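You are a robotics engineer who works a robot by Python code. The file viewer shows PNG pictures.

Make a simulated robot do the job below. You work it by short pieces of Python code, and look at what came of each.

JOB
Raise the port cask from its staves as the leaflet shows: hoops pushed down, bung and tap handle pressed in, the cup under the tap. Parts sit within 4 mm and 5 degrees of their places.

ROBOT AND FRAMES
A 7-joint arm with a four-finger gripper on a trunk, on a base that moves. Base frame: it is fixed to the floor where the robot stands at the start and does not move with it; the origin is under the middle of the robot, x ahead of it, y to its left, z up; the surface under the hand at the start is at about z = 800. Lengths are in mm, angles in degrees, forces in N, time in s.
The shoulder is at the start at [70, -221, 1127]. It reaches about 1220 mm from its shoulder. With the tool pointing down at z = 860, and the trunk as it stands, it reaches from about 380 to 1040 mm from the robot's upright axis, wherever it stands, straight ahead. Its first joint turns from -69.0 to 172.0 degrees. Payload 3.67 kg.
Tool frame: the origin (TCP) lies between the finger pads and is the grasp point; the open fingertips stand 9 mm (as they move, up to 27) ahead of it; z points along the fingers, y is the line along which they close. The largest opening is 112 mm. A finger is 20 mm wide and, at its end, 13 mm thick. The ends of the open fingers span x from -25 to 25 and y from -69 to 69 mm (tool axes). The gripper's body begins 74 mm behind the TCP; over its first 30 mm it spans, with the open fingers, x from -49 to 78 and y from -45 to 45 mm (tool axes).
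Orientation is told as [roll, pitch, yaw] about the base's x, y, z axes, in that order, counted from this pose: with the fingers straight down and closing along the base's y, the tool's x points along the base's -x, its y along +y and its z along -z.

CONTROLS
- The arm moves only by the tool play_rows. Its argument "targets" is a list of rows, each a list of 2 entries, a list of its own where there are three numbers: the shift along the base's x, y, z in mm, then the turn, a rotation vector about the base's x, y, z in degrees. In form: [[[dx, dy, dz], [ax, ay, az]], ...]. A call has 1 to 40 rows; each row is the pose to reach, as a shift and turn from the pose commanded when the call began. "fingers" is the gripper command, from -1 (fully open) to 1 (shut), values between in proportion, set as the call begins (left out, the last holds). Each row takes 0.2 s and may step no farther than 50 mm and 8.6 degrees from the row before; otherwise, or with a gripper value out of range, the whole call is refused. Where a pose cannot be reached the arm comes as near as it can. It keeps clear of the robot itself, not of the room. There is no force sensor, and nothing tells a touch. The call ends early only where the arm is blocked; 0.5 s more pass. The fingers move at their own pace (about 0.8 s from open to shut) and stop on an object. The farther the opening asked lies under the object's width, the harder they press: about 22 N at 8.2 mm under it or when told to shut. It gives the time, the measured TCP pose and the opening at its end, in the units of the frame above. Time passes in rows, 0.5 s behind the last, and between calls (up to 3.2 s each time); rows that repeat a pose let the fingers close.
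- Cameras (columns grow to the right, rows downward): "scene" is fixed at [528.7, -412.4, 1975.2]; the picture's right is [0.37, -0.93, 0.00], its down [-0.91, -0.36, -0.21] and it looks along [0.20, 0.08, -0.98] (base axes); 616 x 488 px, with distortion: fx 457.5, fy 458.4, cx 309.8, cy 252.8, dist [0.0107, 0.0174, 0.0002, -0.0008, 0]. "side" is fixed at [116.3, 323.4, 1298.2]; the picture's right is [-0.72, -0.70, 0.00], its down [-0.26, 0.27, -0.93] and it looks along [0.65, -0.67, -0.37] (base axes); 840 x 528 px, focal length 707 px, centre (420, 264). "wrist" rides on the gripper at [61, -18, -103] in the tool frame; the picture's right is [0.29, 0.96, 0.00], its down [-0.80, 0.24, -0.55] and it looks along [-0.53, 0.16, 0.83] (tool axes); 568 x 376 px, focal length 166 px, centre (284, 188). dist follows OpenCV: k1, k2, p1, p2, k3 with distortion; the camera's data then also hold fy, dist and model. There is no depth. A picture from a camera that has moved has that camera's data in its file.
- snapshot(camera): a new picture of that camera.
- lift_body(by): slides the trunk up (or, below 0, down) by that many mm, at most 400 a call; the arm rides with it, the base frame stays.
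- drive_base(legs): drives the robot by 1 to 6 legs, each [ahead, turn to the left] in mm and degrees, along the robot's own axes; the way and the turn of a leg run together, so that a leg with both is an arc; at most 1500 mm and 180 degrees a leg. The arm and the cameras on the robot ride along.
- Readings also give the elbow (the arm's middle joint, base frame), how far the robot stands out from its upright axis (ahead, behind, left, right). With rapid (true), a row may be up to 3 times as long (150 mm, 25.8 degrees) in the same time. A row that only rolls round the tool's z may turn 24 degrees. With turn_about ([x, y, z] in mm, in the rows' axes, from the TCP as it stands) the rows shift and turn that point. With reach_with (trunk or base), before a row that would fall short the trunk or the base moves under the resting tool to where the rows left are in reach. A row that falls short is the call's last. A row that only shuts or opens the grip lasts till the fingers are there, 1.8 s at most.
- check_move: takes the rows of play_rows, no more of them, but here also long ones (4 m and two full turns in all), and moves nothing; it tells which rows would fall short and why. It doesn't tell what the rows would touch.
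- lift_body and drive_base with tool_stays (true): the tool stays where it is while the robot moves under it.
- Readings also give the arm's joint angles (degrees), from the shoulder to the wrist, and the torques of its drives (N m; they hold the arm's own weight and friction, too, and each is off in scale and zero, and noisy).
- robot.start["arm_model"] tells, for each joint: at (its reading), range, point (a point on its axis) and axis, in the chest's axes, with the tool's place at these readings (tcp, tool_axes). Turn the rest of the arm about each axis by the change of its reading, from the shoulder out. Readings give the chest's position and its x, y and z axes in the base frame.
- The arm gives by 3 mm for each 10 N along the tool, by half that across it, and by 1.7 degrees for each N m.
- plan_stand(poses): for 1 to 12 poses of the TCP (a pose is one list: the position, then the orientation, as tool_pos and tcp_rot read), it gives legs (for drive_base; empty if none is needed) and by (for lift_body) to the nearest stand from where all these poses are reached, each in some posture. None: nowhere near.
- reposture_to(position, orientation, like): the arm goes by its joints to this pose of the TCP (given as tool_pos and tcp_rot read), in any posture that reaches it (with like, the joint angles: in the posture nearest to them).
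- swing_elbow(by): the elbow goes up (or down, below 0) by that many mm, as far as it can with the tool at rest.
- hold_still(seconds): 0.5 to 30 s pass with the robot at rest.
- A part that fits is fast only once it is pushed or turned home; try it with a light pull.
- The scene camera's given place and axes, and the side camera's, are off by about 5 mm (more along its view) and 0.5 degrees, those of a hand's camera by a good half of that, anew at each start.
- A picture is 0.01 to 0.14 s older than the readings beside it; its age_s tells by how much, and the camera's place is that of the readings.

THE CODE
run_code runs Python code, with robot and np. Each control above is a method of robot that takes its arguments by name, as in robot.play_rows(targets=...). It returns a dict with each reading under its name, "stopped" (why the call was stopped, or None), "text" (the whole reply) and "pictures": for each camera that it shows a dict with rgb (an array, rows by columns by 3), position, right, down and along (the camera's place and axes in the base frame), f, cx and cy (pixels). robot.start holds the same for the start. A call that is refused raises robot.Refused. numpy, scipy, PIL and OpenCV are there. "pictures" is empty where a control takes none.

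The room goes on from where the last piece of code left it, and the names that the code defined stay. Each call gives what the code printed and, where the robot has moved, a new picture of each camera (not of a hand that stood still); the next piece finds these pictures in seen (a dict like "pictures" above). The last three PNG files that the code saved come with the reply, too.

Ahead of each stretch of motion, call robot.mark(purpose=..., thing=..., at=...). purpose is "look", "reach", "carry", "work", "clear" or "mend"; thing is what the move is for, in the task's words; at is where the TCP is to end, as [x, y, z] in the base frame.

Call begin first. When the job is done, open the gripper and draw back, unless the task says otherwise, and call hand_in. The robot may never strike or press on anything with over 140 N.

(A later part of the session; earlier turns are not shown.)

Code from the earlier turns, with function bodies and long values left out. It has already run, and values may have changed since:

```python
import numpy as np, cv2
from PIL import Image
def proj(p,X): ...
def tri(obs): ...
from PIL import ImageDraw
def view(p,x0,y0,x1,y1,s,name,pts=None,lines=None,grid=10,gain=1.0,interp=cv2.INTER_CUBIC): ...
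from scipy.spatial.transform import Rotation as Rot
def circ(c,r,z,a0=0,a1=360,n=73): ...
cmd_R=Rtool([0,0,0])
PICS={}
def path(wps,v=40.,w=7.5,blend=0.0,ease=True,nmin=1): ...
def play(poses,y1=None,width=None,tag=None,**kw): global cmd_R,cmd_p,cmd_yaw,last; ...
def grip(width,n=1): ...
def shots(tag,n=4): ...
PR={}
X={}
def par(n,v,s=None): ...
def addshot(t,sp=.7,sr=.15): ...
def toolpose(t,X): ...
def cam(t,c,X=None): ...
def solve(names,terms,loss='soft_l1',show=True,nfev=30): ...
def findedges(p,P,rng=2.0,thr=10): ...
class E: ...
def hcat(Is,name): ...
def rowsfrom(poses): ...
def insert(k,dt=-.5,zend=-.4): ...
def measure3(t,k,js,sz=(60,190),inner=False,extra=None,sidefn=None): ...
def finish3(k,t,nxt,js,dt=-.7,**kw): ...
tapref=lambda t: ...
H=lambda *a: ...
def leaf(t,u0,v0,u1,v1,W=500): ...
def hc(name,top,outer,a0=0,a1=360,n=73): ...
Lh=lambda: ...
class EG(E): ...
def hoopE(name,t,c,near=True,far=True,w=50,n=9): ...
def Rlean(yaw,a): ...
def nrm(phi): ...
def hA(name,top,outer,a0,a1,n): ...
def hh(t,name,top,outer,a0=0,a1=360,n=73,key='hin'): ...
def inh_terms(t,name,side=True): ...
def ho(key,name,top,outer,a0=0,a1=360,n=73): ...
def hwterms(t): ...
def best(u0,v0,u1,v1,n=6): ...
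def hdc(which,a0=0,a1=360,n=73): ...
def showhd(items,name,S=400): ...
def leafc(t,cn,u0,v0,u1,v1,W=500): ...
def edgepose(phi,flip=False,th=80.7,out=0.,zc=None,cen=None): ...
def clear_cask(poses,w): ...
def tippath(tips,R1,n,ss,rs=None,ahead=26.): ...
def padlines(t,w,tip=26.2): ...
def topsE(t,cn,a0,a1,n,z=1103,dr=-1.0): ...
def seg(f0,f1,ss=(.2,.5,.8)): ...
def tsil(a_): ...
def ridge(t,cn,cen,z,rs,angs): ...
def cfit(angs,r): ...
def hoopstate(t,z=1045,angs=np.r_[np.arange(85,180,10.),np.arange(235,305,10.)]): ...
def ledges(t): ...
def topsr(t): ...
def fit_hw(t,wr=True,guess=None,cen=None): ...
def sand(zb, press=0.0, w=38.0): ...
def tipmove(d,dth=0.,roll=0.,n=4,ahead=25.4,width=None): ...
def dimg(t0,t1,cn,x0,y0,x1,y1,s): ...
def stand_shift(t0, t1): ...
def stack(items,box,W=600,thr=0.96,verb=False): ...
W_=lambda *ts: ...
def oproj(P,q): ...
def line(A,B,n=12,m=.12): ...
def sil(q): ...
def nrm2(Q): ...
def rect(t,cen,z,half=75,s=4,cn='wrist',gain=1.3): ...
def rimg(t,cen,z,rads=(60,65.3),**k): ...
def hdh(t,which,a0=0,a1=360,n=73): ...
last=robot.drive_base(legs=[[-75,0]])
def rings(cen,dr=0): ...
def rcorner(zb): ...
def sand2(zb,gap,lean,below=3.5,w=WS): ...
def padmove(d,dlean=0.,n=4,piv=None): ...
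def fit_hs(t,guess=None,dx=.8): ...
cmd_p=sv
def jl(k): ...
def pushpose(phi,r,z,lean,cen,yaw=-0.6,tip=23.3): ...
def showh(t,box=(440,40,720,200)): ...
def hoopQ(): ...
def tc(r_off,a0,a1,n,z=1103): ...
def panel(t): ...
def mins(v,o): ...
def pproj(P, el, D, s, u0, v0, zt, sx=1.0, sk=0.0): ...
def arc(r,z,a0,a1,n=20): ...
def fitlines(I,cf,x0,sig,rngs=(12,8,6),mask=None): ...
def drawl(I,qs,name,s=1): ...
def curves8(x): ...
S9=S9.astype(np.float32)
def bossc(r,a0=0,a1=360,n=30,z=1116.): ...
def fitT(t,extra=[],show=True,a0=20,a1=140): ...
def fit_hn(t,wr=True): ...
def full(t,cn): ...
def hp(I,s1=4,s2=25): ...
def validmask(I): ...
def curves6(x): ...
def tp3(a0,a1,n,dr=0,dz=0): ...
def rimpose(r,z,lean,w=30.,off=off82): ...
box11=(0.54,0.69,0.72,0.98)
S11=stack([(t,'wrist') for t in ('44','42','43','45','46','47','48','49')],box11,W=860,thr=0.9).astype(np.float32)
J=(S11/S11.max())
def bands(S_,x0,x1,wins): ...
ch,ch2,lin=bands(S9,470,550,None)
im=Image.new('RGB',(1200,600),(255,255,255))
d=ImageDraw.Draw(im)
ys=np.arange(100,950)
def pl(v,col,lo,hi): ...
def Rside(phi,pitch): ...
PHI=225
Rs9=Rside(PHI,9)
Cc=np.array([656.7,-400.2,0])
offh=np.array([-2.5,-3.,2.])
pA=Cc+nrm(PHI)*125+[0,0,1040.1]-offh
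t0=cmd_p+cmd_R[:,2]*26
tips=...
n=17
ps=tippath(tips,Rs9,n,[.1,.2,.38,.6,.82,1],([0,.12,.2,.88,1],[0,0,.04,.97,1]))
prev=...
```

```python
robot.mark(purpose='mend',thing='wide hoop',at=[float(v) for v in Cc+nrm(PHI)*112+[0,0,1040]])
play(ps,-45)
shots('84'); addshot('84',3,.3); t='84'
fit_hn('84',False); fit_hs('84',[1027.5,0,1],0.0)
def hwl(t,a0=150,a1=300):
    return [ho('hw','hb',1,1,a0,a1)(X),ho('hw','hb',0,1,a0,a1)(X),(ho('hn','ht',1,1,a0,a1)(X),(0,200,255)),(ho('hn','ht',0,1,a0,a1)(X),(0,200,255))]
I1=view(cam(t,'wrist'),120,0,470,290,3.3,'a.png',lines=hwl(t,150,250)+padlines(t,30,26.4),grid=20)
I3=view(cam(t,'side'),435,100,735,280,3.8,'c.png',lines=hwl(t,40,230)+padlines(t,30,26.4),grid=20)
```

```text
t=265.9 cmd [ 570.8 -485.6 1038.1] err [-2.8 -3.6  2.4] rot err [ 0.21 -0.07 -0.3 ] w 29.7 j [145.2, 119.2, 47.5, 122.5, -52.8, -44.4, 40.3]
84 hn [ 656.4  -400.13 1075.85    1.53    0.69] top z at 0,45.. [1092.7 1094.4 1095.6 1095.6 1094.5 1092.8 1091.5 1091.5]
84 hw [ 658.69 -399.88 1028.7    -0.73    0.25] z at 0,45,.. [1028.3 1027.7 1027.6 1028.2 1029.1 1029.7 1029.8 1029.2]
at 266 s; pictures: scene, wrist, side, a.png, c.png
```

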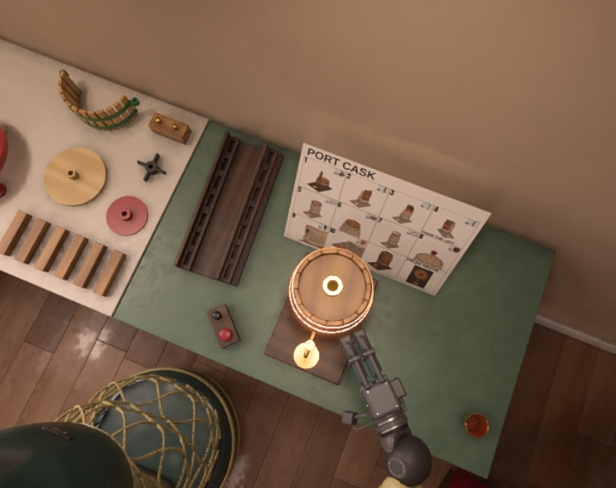

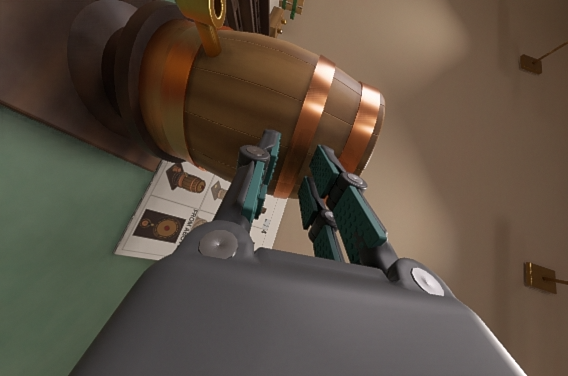

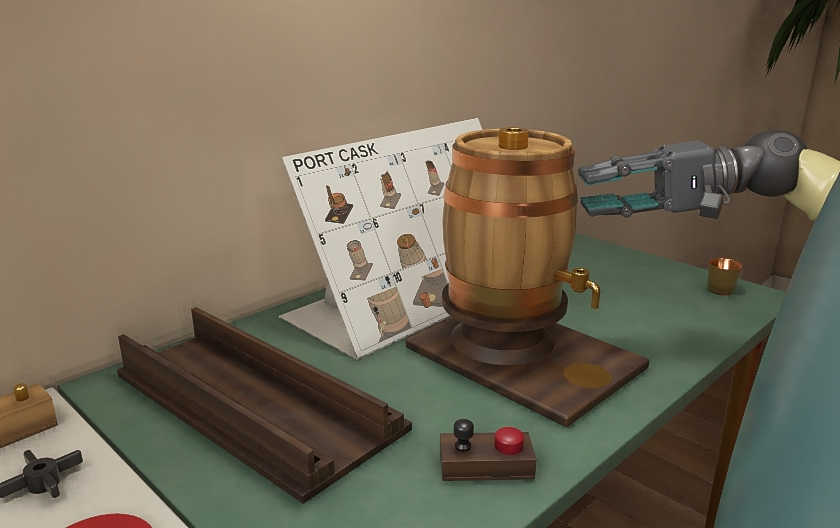

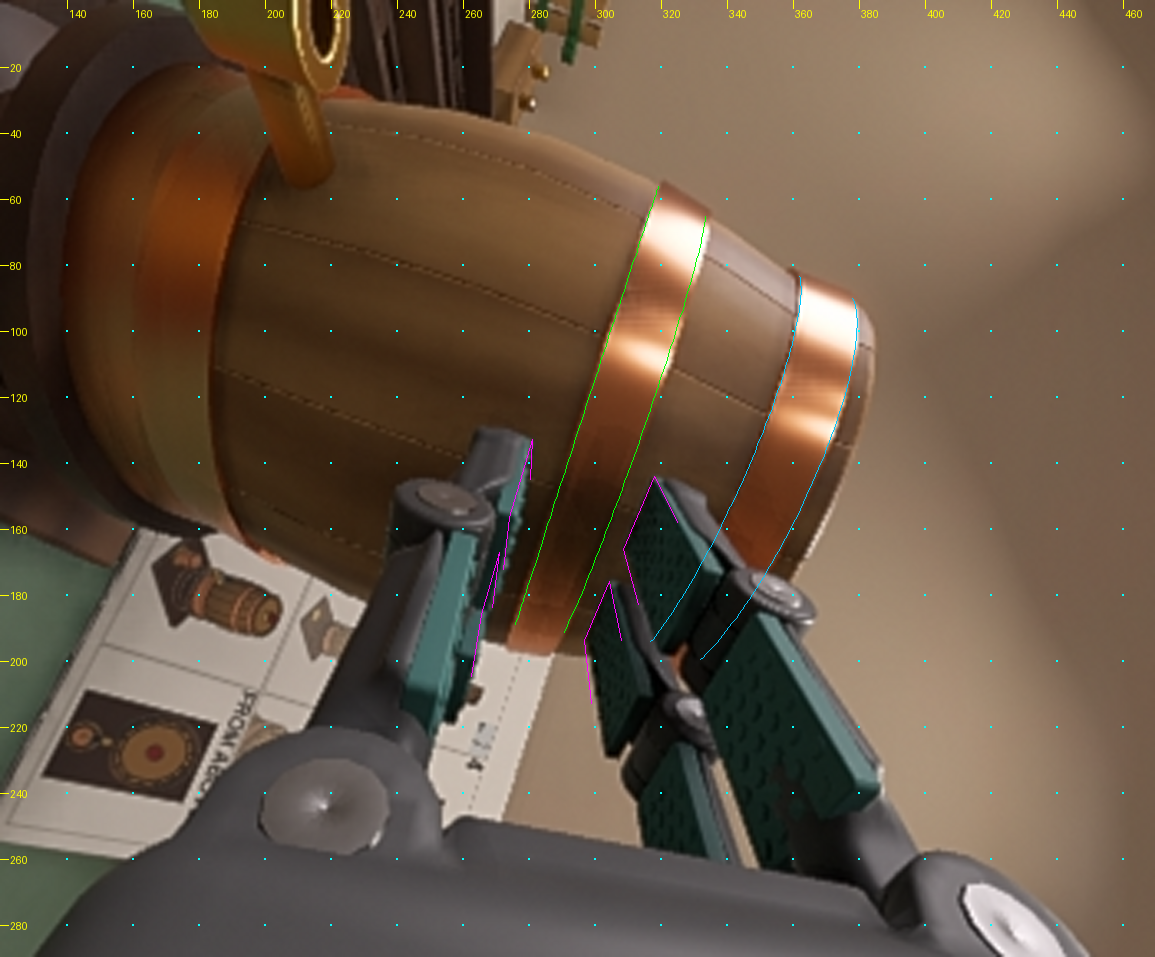

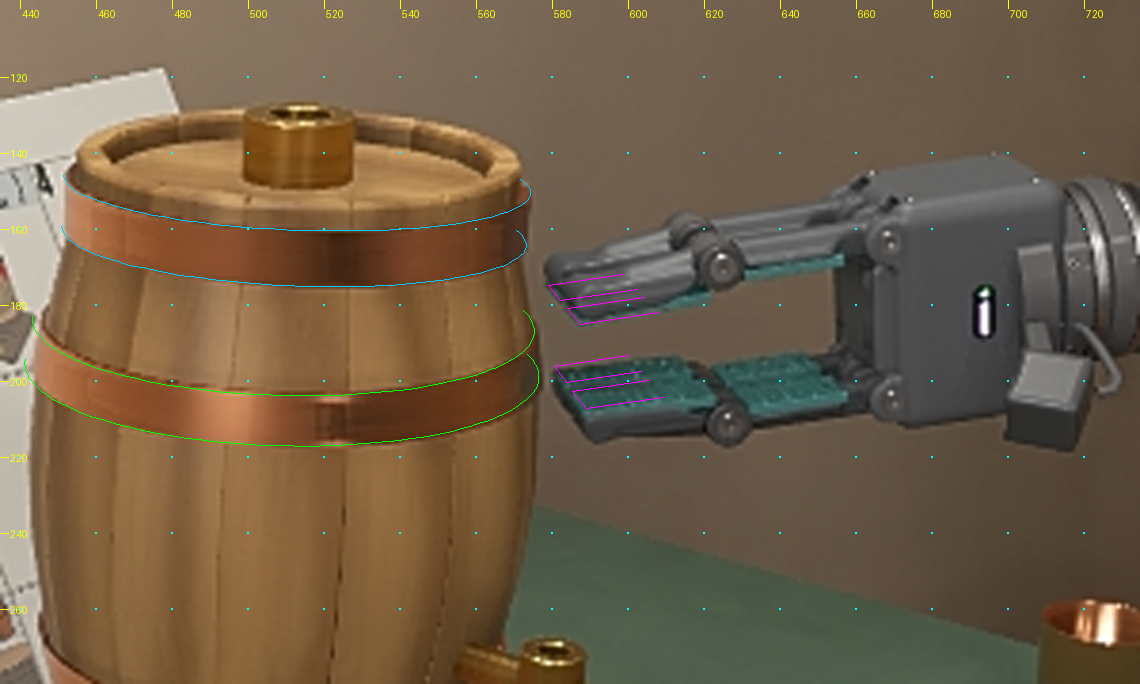

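```python
def fit_side(t,guess=None,wr=True,rngs=(2.5,1.5,1.2),hn=True):
    if guess is not None: X['hw'][2:]=guess
    X['hw'][:2]=[656.8,-400.1]
    PR['hw']=(np.array([656.8,-400.1,1030,0,0]),np.array([.5,.5,30,5,5.]))
    terms=[E(t,'side',ho('hw','hb',1,0,55,200,36),0.4,5),E(t,'side',ho('hw','hb',0,1,52,200,36),0.4,5)]
    names=['hw']
    if wr:
        terms+=[E(t,'wrist',ho('hw','hb',1,1,152,208,20),0.5,6),E(t,'wrist',ho('hw','hb',0,1,152,208,20),0.5,6),
                E(t,'wrist',ho('hn','ht',1,1,150,205,20),0.5,6),E(t,'wrist',ho('hn','ht',0,1,150,205,20),0.5,6),
                E(t,'side',ho('hn','ht',0,1,58,208,30),0.4,4),E(t,'side',ho('hn','ht',1,1,62,205,30),0.4,4),
                E(t,'wrist',lambda X:circ(X['C'],83.2,929.7,190,250,20),0.6,5)]
        names+=['T'+t,'hn']
    for rng in rngs:
        for t_ in terms: t_.find(rng)
        solve(names,terms,show=False)
    print(t,'hw',X['hw'].round(2),'z at 0,45,..',ho('hw','hb',0,0,0,315,8)(X)[:,2].round(1))
    if wr:
        print('   hn',X['hn'].round(2),'top',ho('hn','ht',1,0,0,315,8)(X)[:,2].round(1))
        tp,tR=toolpose(t,X); d=tp[:2]-Cc[:2]; print('   tool',tp.round(1),'r',np.hypot(*d).round(2),'phi',(np.degrees(np.arctan2(d[1],d[0]))%360).round(1),'true-cmd',(tp-PICS[t]['wrist']['cp']).round(2))
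par('T84',[0]*6,[1.2,1.2,1.2,.15,.15,.15])
fit_side('84',[1027.1,.3,1.2],False); fit_side('84')
t='84'
I1=view(cam(t,'wrist'),160,20,400,220,4.8,'a.png',lines=hwl(t,140,255)+padlines(t,29.7,26.4)+[circ(X['C'],83.2,929.7,150,260)],grid=20)
I3=view(cam(t,'side'),540,150,640,230,10,'c.png',lines=hwl(t,150,250)+padlines(t,29.7,26.4),grid=20)
I3=view(cam(t,'scene'),310,300,400,380,10,'b.png',lines=[ho('hw','hb',1,1,180,280)(X)]+padlines(t,29.7,26.4),grid=20)
```

```text
84 hw [ 656.68 -400.08 1027.31    0.08    1.13] z at 0,45,.. [1025.6 1026.2 1027.4 1028.6 1029.  1028.4 1027.2 1026. ]
84 hw [ 656.3  -399.86 1027.68   -0.11    0.99] z at 0,45,.. [1026.2 1026.5 1027.5 1028.6 1029.2 1028.9 1027.8 1026.7]
   hn [ 656.53 -400.36 1076.05    1.38    0.54] top [1093.  1094.5 1095.6 1095.6 1094.5 1093.  1091.9 1092. ]
   tool [ 568.4 -488.8 1039.2] r 125.08 phi 225.1 true-cmd [-2.39 -3.22  1.05]
at 266 s; pictures: a.png, c.png, b.png
```

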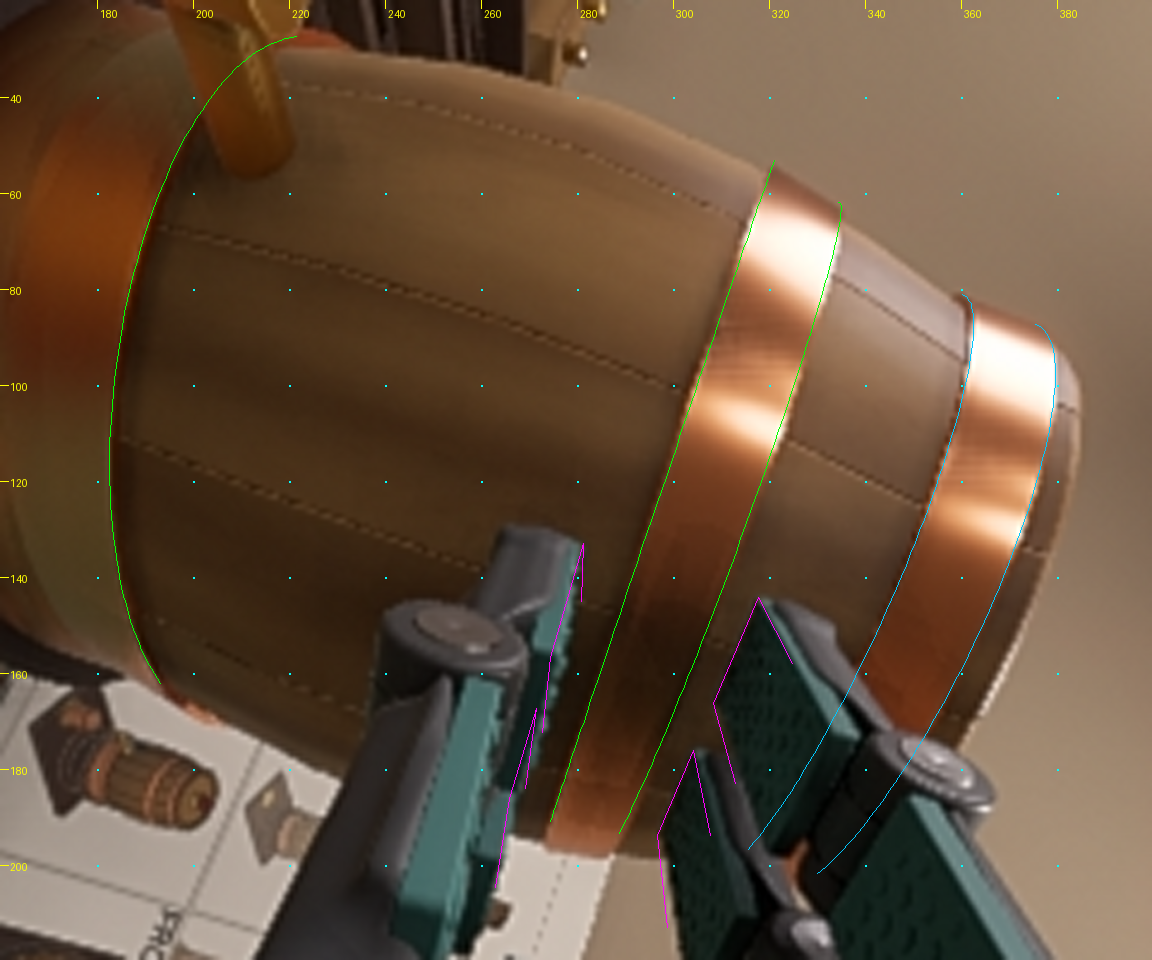

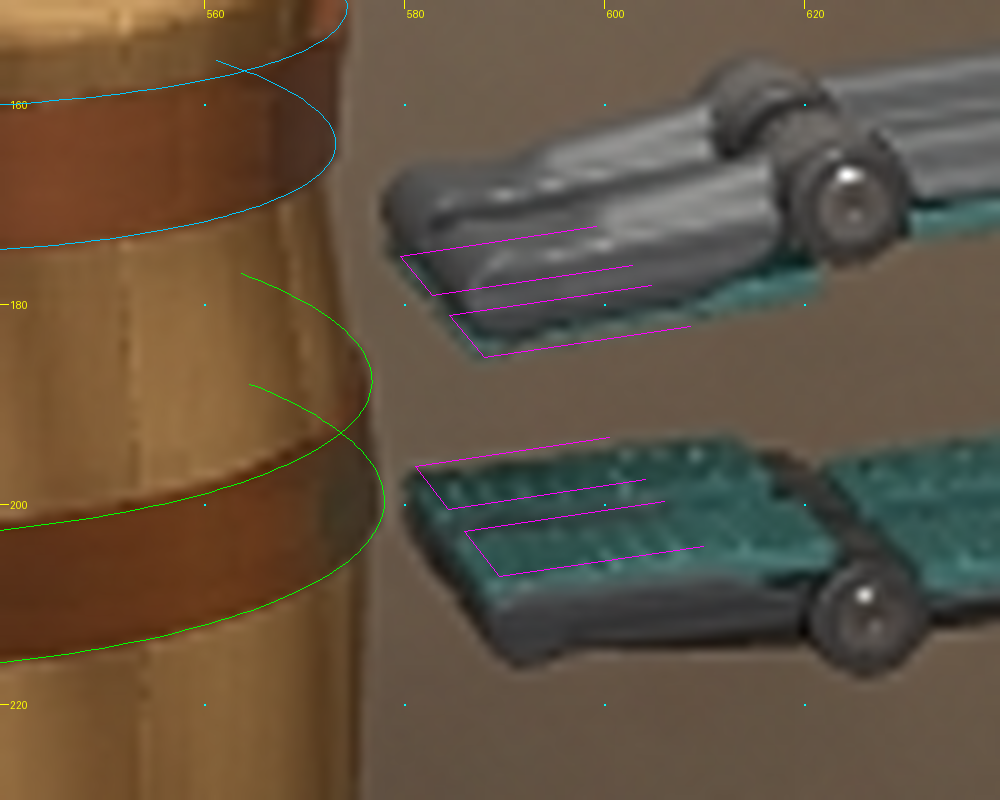

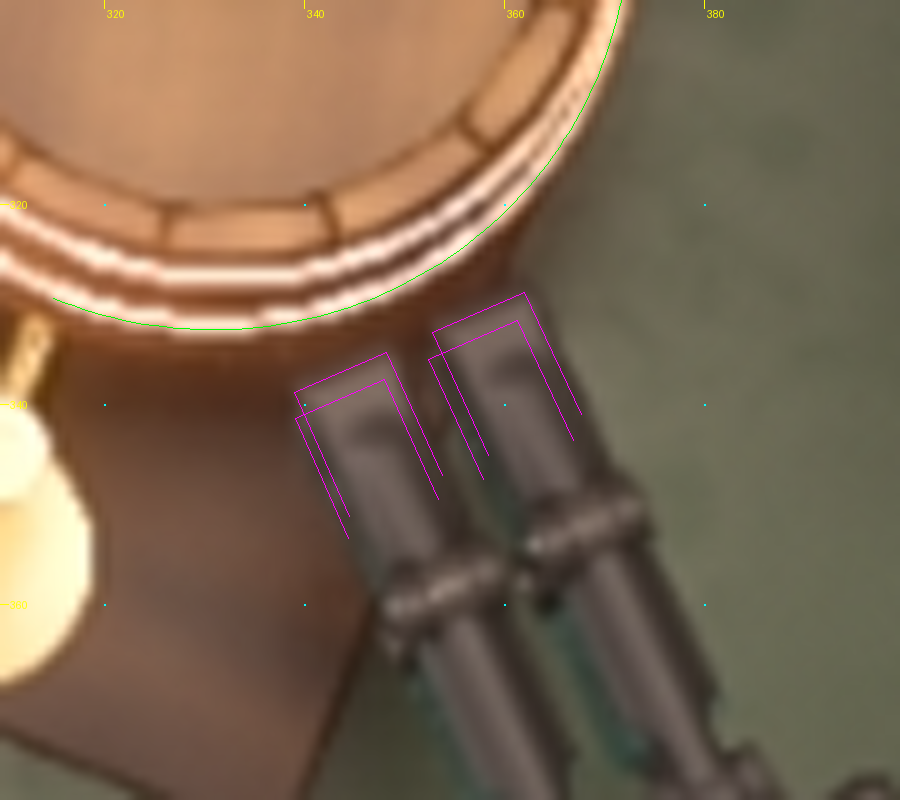

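```python
n_=nrm(PHI)
p1=cmd_p-n_*13.6+[0,0,1.6]
ps,y1=path([(p1,(-45,Rs9))],v=5.5)
play(ps,y1,width=25)
grip(0)
shots('85'); addshot('85',1.2,.2); fit_side('85')
ok=15.5<last['width']<19
print('gripped',ok)
if ok:
    ps,y1=path([(cmd_p+[0,0,6.5]-n_*0.4,(-45,Rs9))],v=2.2)
    play(ps,y1)
    shots('86'); addshot('86',1.2,.2); fit_side('86',[1030,-1.5,1.8],False,rngs=(4,2.5,1.5,1.2)); fit_side('86')
t='86' if ok else '85'
I1=view(cam(t,'wrist'),160,20,400,220,4.8,'a.png',lines=hwl(t,140,215),grid=20)
I3=view(cam(t,'side'),435,115,635,335,5,'c.png',lines=hwl(t,50,215),grid=20)
```

```text
t=266.9 cmd [ 580.4 -476.  1039.7] err [-3.2 -4.9  1.8] rot err [ 0.28 -0.   -0.3 ] w 24.3 j [145.6, 117.6, 46.1, 122.6, -52.8, -42.5, 40.7]
t=267.7 cmd [ 580.4 -476.  1039.7] err [-3.6 -4.7  1.8] rot err [ 0.28 -0.   -0.3 ] w 17.3 j [145.5, 117.6, 46.1, 122.7, -52.8, -42.5, 40.7]
85 hw [ 656.21 -399.74 1027.89    0.17    0.62] z at 0,45,.. [1027.  1027.4 1028.1 1028.7 1028.8 1028.4 1027.6 1027.1]
   hn [ 656.68 -400.33 1076.17    1.33    0.54] top [1093.2 1094.6 1095.7 1095.6 1094.6 1093.2 1092.1 1092.1]
   tool [ 577.4 -480.3 1040.6] r 112.7 phi 225.3 true-cmd [-3.04 -4.3   0.92]
gripped True
t=268.8 cmd [ 580.7 -475.7 1046.2] err [-3.7 -5.4 -0.1] rot err [ 0.07  0.35 -0.1 ] w 17.3 j [145.2, 116.9, 46.9, 122.7, -52.9, -42.7, 41.6]
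86 hw [ 656.83 -399.98 1029.8    -1.32    2.35] z at 0,45,.. [1026.3 1025.9 1027.8 1030.9 1033.3 1033.7 1031.8 1028.7]
86 hw [ 656.41 -399.8  1030.09   -1.45    2.27] z at 0,45,.. [1026.7 1026.1 1027.9 1031.  1033.5 1034.  1032.3 1029.2]
   hn [ 656.63 -400.27 1076.38    1.25    0.52] top [1093.4 1094.8 1095.8 1095.8 1094.8 1093.4 1092.4 1092.4]
   tool [ 577.7 -480.1 1046.6] r 112.33 phi 225.3 true-cmd [-2.99 -4.39  0.37]
at 269 s; pictures: scene, wrist, side, a.png, c.png
```

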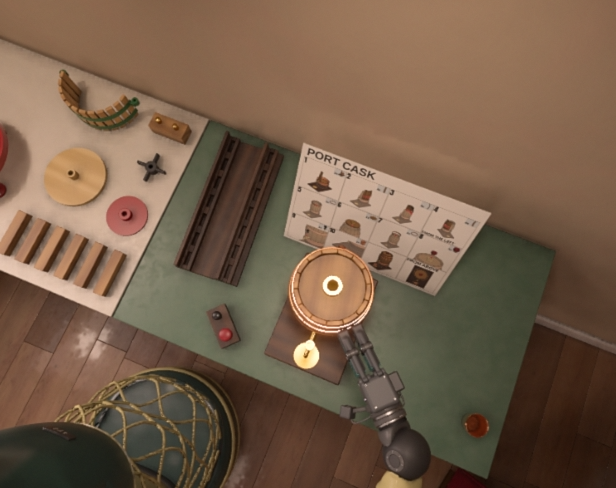

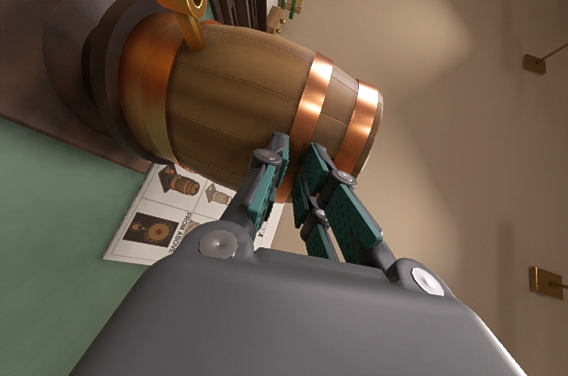

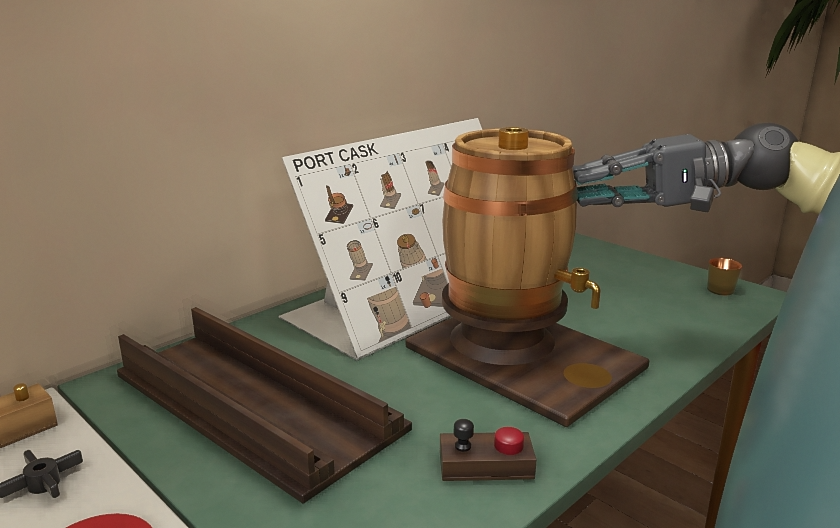

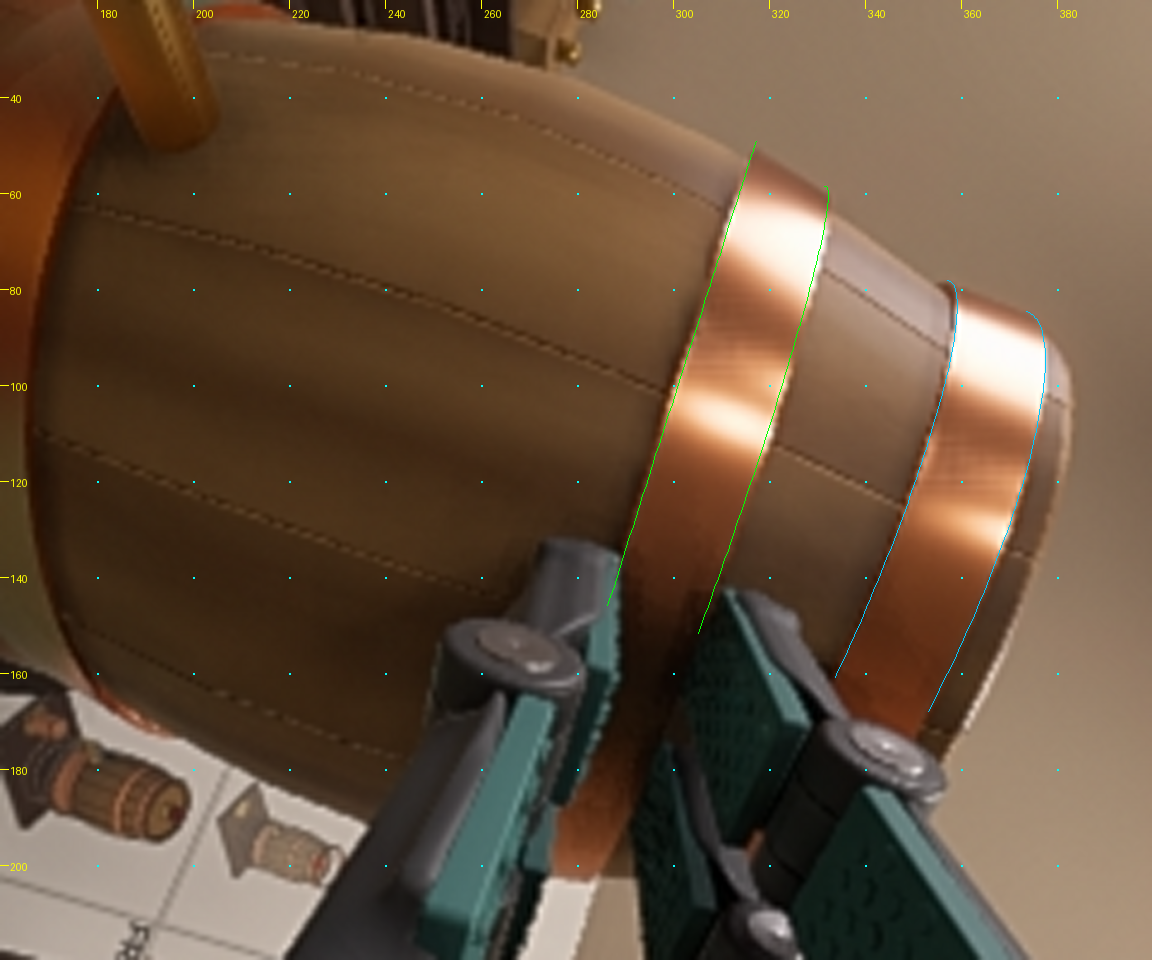

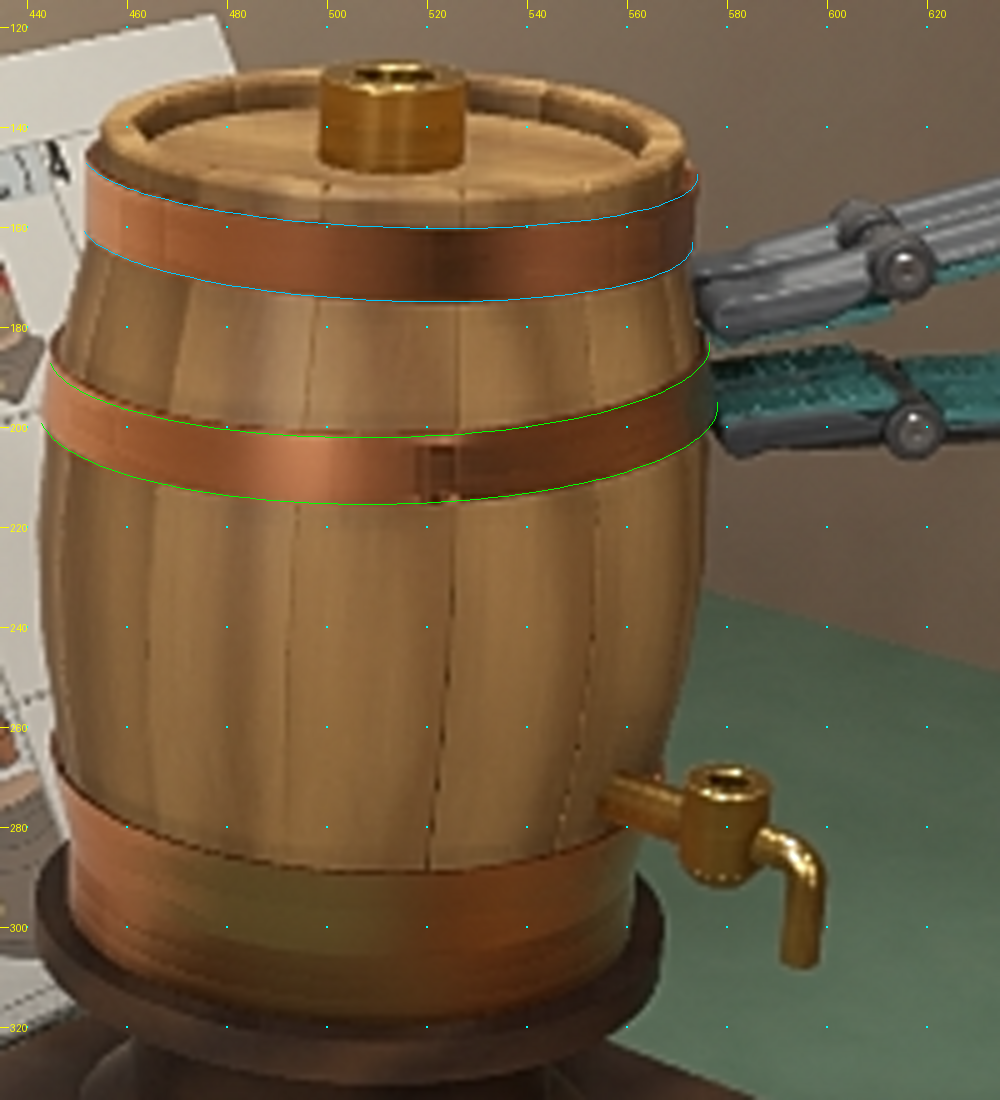

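```python
ps,y1=path([(cmd_p+[0,0,1.3],(-45,Rs9))],v=2.2)
play(ps,y1)
robot.mark(purpose='clear',thing='wide hoop',at=[float(v) for v in cmd_p+n_*12+[-3,-4,1]])
play([(cmd_p+n_*1.0,Rs9),(cmd_p+n_*3.0+[0,0,-0.5],Rs9),(cmd_p+n_*8+[0,0,0],Rs9),(cmd_p+n_*12+[0,0,1],Rs9)],-45,width=30)
shots('87'); addshot('87',1.2,.2); fit_side('87',None,False); fit_side('87')
t='87'
I3=view(cam(t,'side'),435,115,635,335,5,'c.png',lines=hwl(t,50,215),grid=20)
```

```text
t=269.3 cmd [ 580.7 -475.7 1047.5] err [-3.8 -5.2 -1. ] rot err [ 0.    0.42 -0.1 ] w 17.3 j [145.1, 116.9, 47.0, 122.9, -53.0, -42.6, 41.7]
t=270.6 cmd [ 572.2 -484.2 1048.5] err [-2.6 -3.6  3. ] rot err [ 0.14 -0.14 -0.2 ] w 29.3 j [144.9, 118.2, 48.3, 122.6, -52.3, -44.0, 41.0]
87 hw [ 656.94 -399.88 1029.26   -1.27    1.82] z at 0,45,.. [1026.5 1026.  1027.3 1029.8 1032.  1032.5 1031.2 1028.7]
87 hw [ 656.48 -399.64 1029.57   -1.43    1.79] z at 0,45,.. [1026.9 1026.1 1027.4 1030.  1032.3 1033.  1031.7 1029.2]
   hn [ 656.64 -400.28 1076.49    1.32    0.44] top [1093.6 1095.  1096.  1095.9 1094.8 1093.4 1092.5 1092.6]
   tool [ 570.6 -487.6 1050.2] r 122.69 phi 225.5 true-cmd [-1.6  -3.46  1.67]
at 271 s; pictures: scene, wrist, side, c.png
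```

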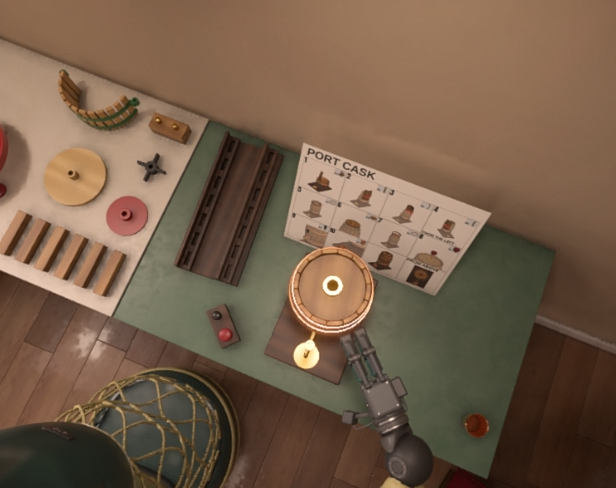

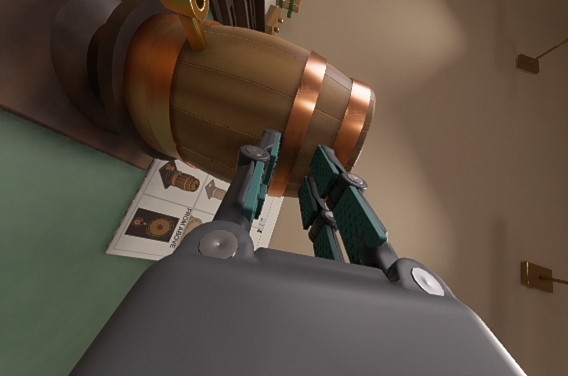

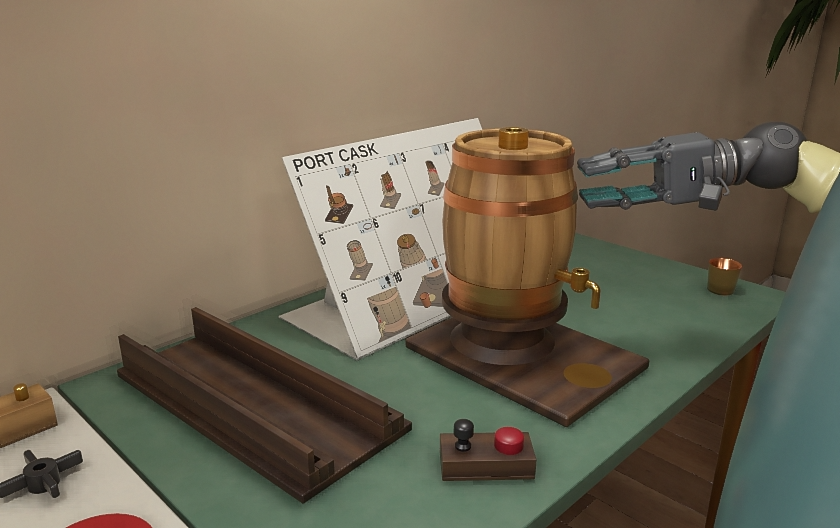

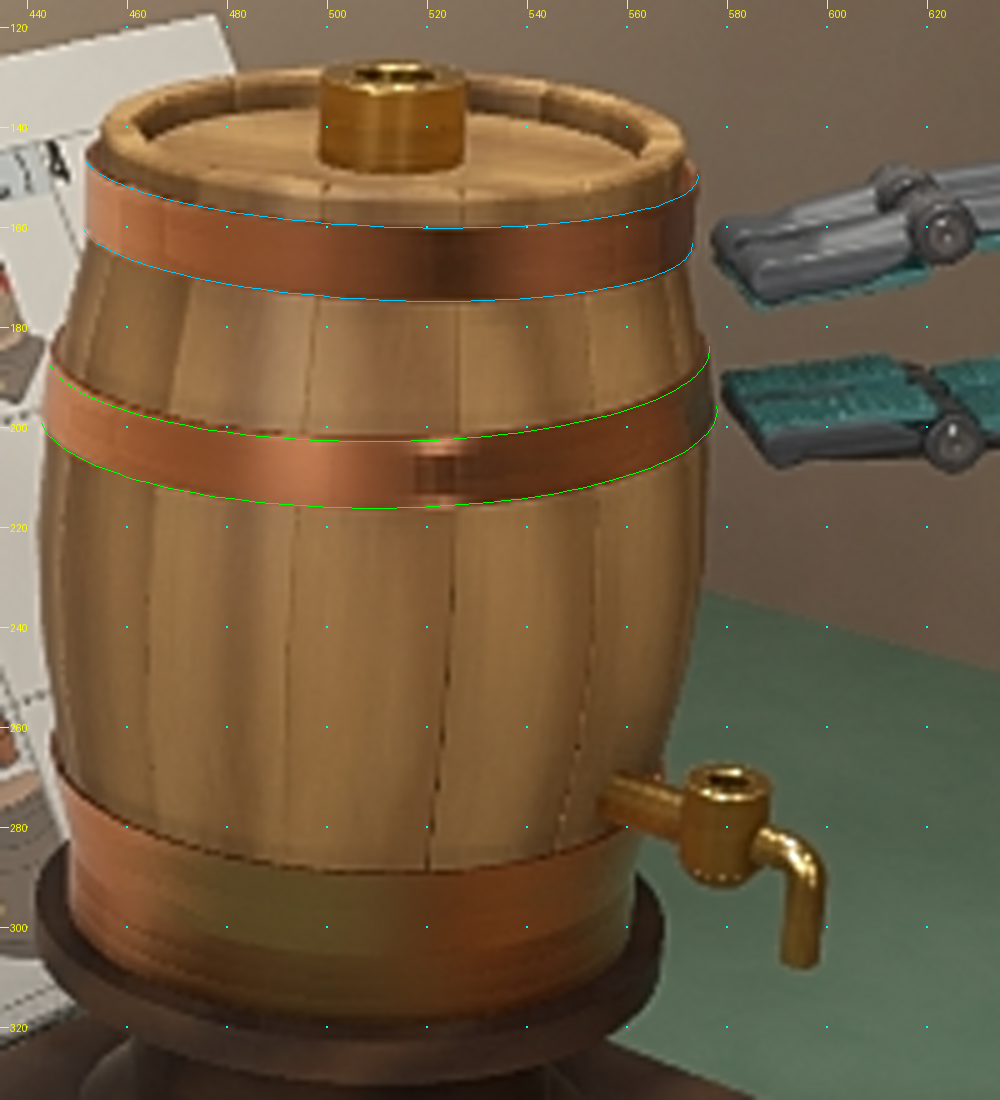

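```python
I=view(cam('87','side'),432,410,544,488,10,'a.png',grid=10)
I1=view(cam('87','scene'),200,298,248,354,12,None,grid=10)
I2=view(cam('83','wrist'),390,30,440,100,10,None,grid=10)
hcat([I1,I2],'b.png')
I1=view(cam('75','wrist'),385,25,445,100,9,None,grid=10)
I2=view(cam('79','wrist'),455,90,505,150,11,None,grid=10)
hcat([I1,I2],'c.png')
```

```text
at 271 s; pictures: a.png, b.png, c.png
```

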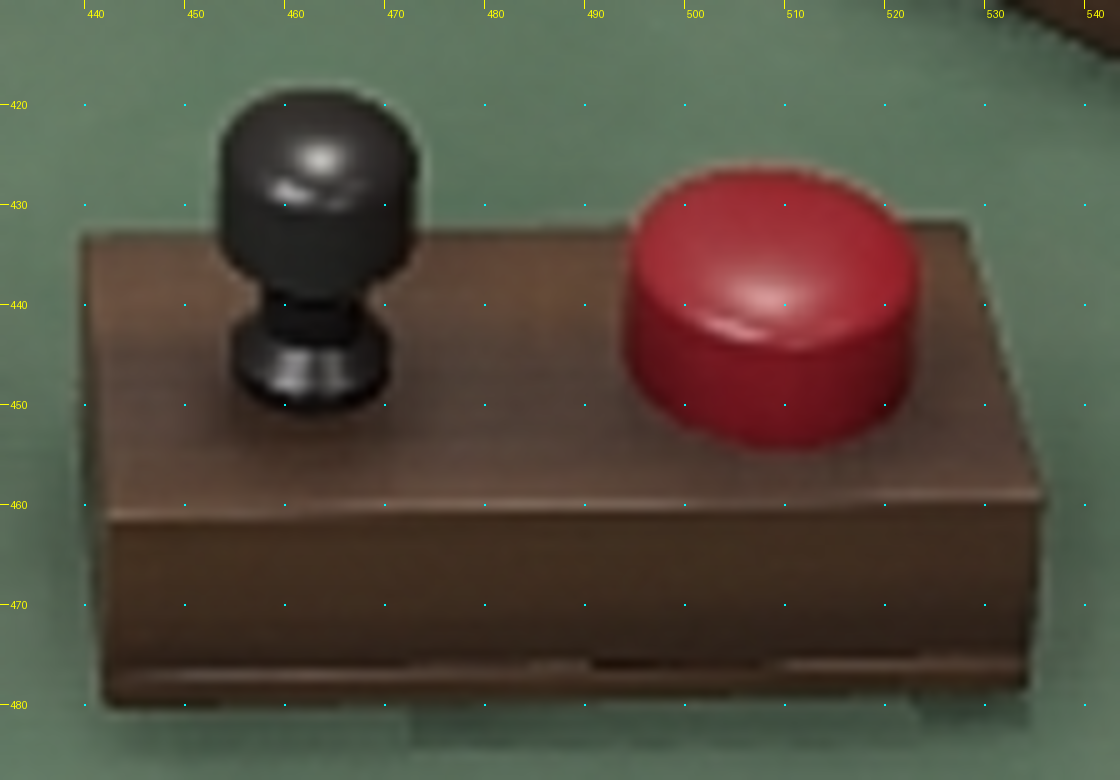

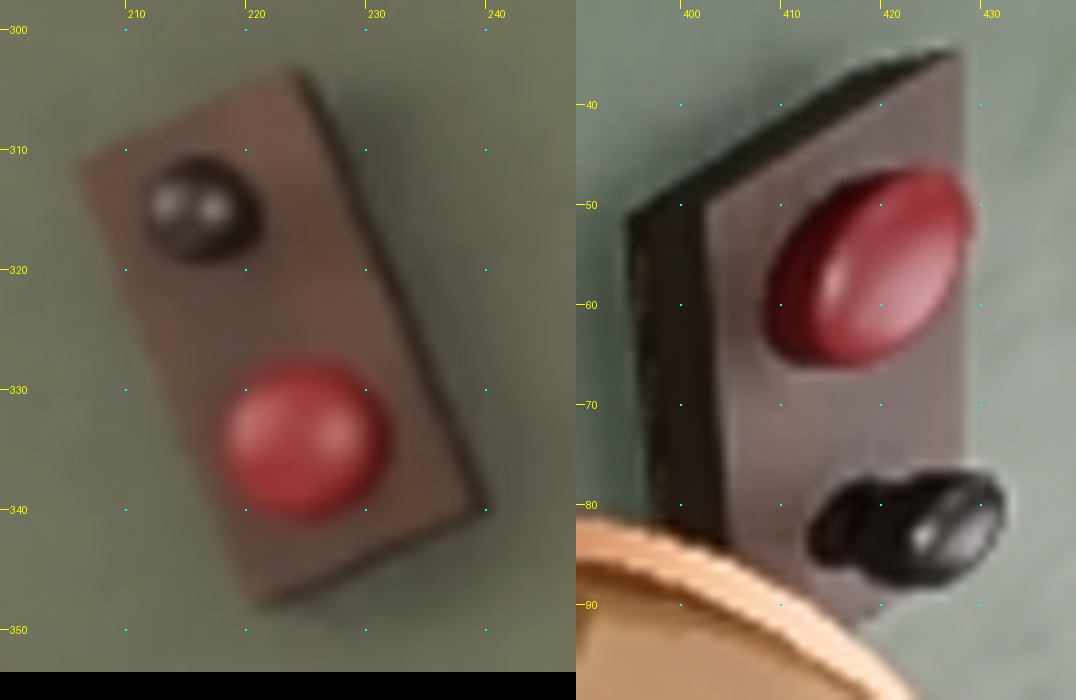

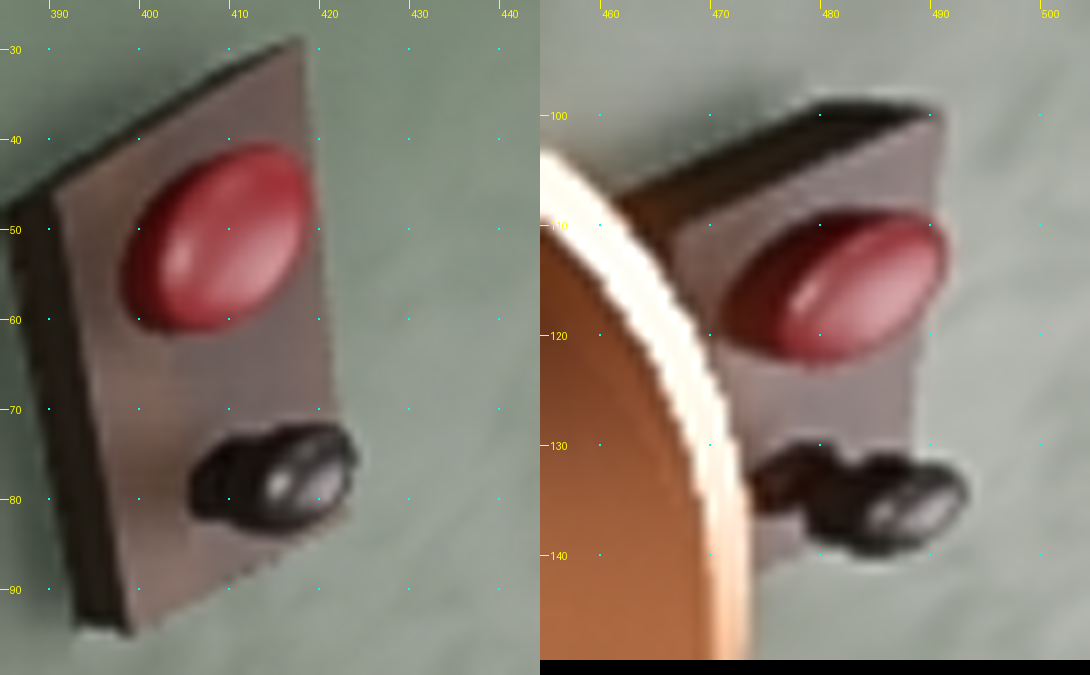

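```python
from scipy.spatial import ConvexHull
def hullpts(c,P,n=40):
    """3D points (on circles) that lie on the projected convex hull, evenly spaced"""
    q=proj(c,P); h=ConvexHull(q).vertices; h=np.append(h,h[0]); L=np.r_[0,np.cumsum(np.linalg.norm(np.diff(q[h],axis=0),axis=1))]
    s=np.linspace(0,L[-1],n,endpoint=False); i=np.searchsorted(L,s,'right')-1; f=(s-L[i])/(L[i+1]-L[i]); return h[i],h[i+1],f
def revolve(prof_,m=48):
    A=np.linspace(0,2*np.pi,m,endpoint=False)
    return np.concatenate([np.stack([r*np.cos(A),r*np.sin(A),np.full(m,z)],1) for r,z in prof_])
class SIL:
    """silhouette term of a convex body given by fn(X)->3D points"""
    def __init__(s,t,c,fn,sig=.4,thr=6,chan=None,keep=None,n=40): s.t,s.c,s.fn,s.sig,s.thr,s.chan,s.keep,s.n_=t,c,fn,sig,thr,chan,keep,n
    def pts(s,X):
        P=s.fn(X); return P[s.i0]*(1-s.f[:,None])+P[s.i1]*s.f[:,None]
    def find(s,rng):
        c=dict(cam(s.t,s.c)); s.i0,s.i1,s.f=hullpts(c,s.fn(X),s.n_)
        if s.chan is not None:
            g=s.chan(c['rgb'].astype(np.float32)); c['rgb']=np.stack([g]*3,-1)
        s.q,s.n,s.ok=findedges(c,s.pts(X),rng,s.thr)
        if s.keep is not None: s.ok=s.ok&s.keep(s.q)
    def __call__(s,X,cams):
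        q=proj(cams(s.t,s.c),s.pts(X)); return ((q-s.q)*s.n).sum(1)[s.ok]/s.sig
    def line(s):
        P=s.pts(X); return np.vstack([P,P[:1]])
pb,e=tri([(cam('87','side'),509,435.5),(cam('87','scene'),224.7,334.3),(cam('83','wrist'),421.5,56),(cam('75','wrist'),410.7,50)]); print(pb,e)
ph,e=tri([(cam('87','side'),463.5,424.5),(cam('87','scene'),215.9,315),(cam('83','wrist'),427.5,82),(cam('75','wrist'),419.5,77.7)]); print(ph,e)
```

```text
[ 487.16 -196.95  838.35] [array([0.2, 0.1]), array([0.1, 0.1]), array([ 0.1, -0.3]), array([0.1, 0.5])]
[ 521.76 -160.73  853.47] [array([-0.2,  0.2]), array([-0. ,  0.1]), array([0.5, 0.4]), array([-0.5, -0.4])]
at 271 s; pictures: none, as the robot has not moved
```

```python
par('bu',[487.2,-197,825,15.8,13.5,3.],[3,3,1.,2,3,2])   # x,y,z0,R,h,dome
def bung_prof(X):
    _,_,_,R,h,dm=X['bu']; return [(R-.4,0),(R,.6),(R,h-.6),(R-1,h+.25*dm),(R*.65,h+.72*dm),(R*.3,h+.96*dm)]
bu=lambda X: revolve(bung_prof(X))+X['bu'][:3]
par('ha',[521.8,-160.7,825,10.5,17,27,4.5,8.5],[3,3,1.,2,4,4,2,2])  # x,y,z0,Rknob,zlo,zhi,dome,Rflange
def knob_prof(X):
    _,_,_,R,z0,z1,dm,Rf=X['ha']; return [(R*.6,z0-3.5),(R,z0),(R,z1),(R*.85,z1+.5*dm),(R*.5,z1+.88*dm),(R*.1,z1+dm)]
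ha=lambda X: revolve(knob_prof(X))+X['ha'][:3]
hf=lambda X: revolve([(X['ha'][7],0),(X['ha'][7],2.)])+X['ha'][:3]
redc=lambda im:(im[...,0]-im[...,1])*2
tb=[SIL('87','side',bu,chan=redc),SIL('87','scene',bu,.5,chan=redc),SIL('83','wrist',bu,.6,chan=redc),SIL('75','wrist',bu,.6,chan=redc)]
th=[SIL('87','side',ha,keep=lambda q:q[:,1]<436),SIL('87','scene',ha,.6,keep=lambda q:q[:,0]<218),SIL('83','wrist',ha,.6,keep=lambda q:q[:,0]>422),SIL('75','wrist',ha,.6,keep=lambda q:q[:,0]>414),SIL('87','side',hf,keep=lambda q:q[:,1]>443.5)]
for rng in (2,1.5,1.2):
    for t_ in tb+th: t_.find(rng)
    solve(['bu'],tb,show=(rng==1.2)); solve(['ha'],th,show=(rng==1.2))
I=view(cam('87','side'),432,410,544,470,10,'a.png',lines=[tb[0].line(),th[0].line(),th[4].line()],grid=10)
I1=view(cam('87','scene'),200,298,248,354,12,None,lines=[tb[1].line(),th[1].line()],grid=10)
I2=view(cam('83','wrist'),390,30,440,100,10,None,lines=[tb[2].line(),th[2].line()],grid=10)
hcat([I1,I2],'b.png')
Si=stack([(t,'wrist') for t in ('9','8','22r','20r','18r','10','12r','7','26r','6','5','2')],(0.2,0.68,0.26,0.76),W=500,thr=0.9)
I1=Image.fromarray(Si.clip(0,255).astype(np.uint8))
I2=Image.fromarray((255*(leafc('70','wrist',0.82,0.5,0.89,0.6,W=560).clip(0,255)/255)**.7).astype(np.uint8))
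hcat([I1,I2],'c.png')
```

```text
rms 0.53924586266608 166
bu [ 487.52 -196.25  825.1    14.9    14.89    2.88] +- [0.1  0.12 0.2  0.1  0.45 1.35]
rms 0.4592716248727098 132
ha [ 522.43 -161.32  825.02   10.62   17.29   27.28    4.71    8.77] +- [0.13 0.16 0.26 0.12 0.66 0.5  0.86 0.16]
['9', '8', '22r', '20r', '18r', '10', '12r', '7', '26r', '6', '5', '2']
at 271 s; pictures: a.png, b.png, c.png
```

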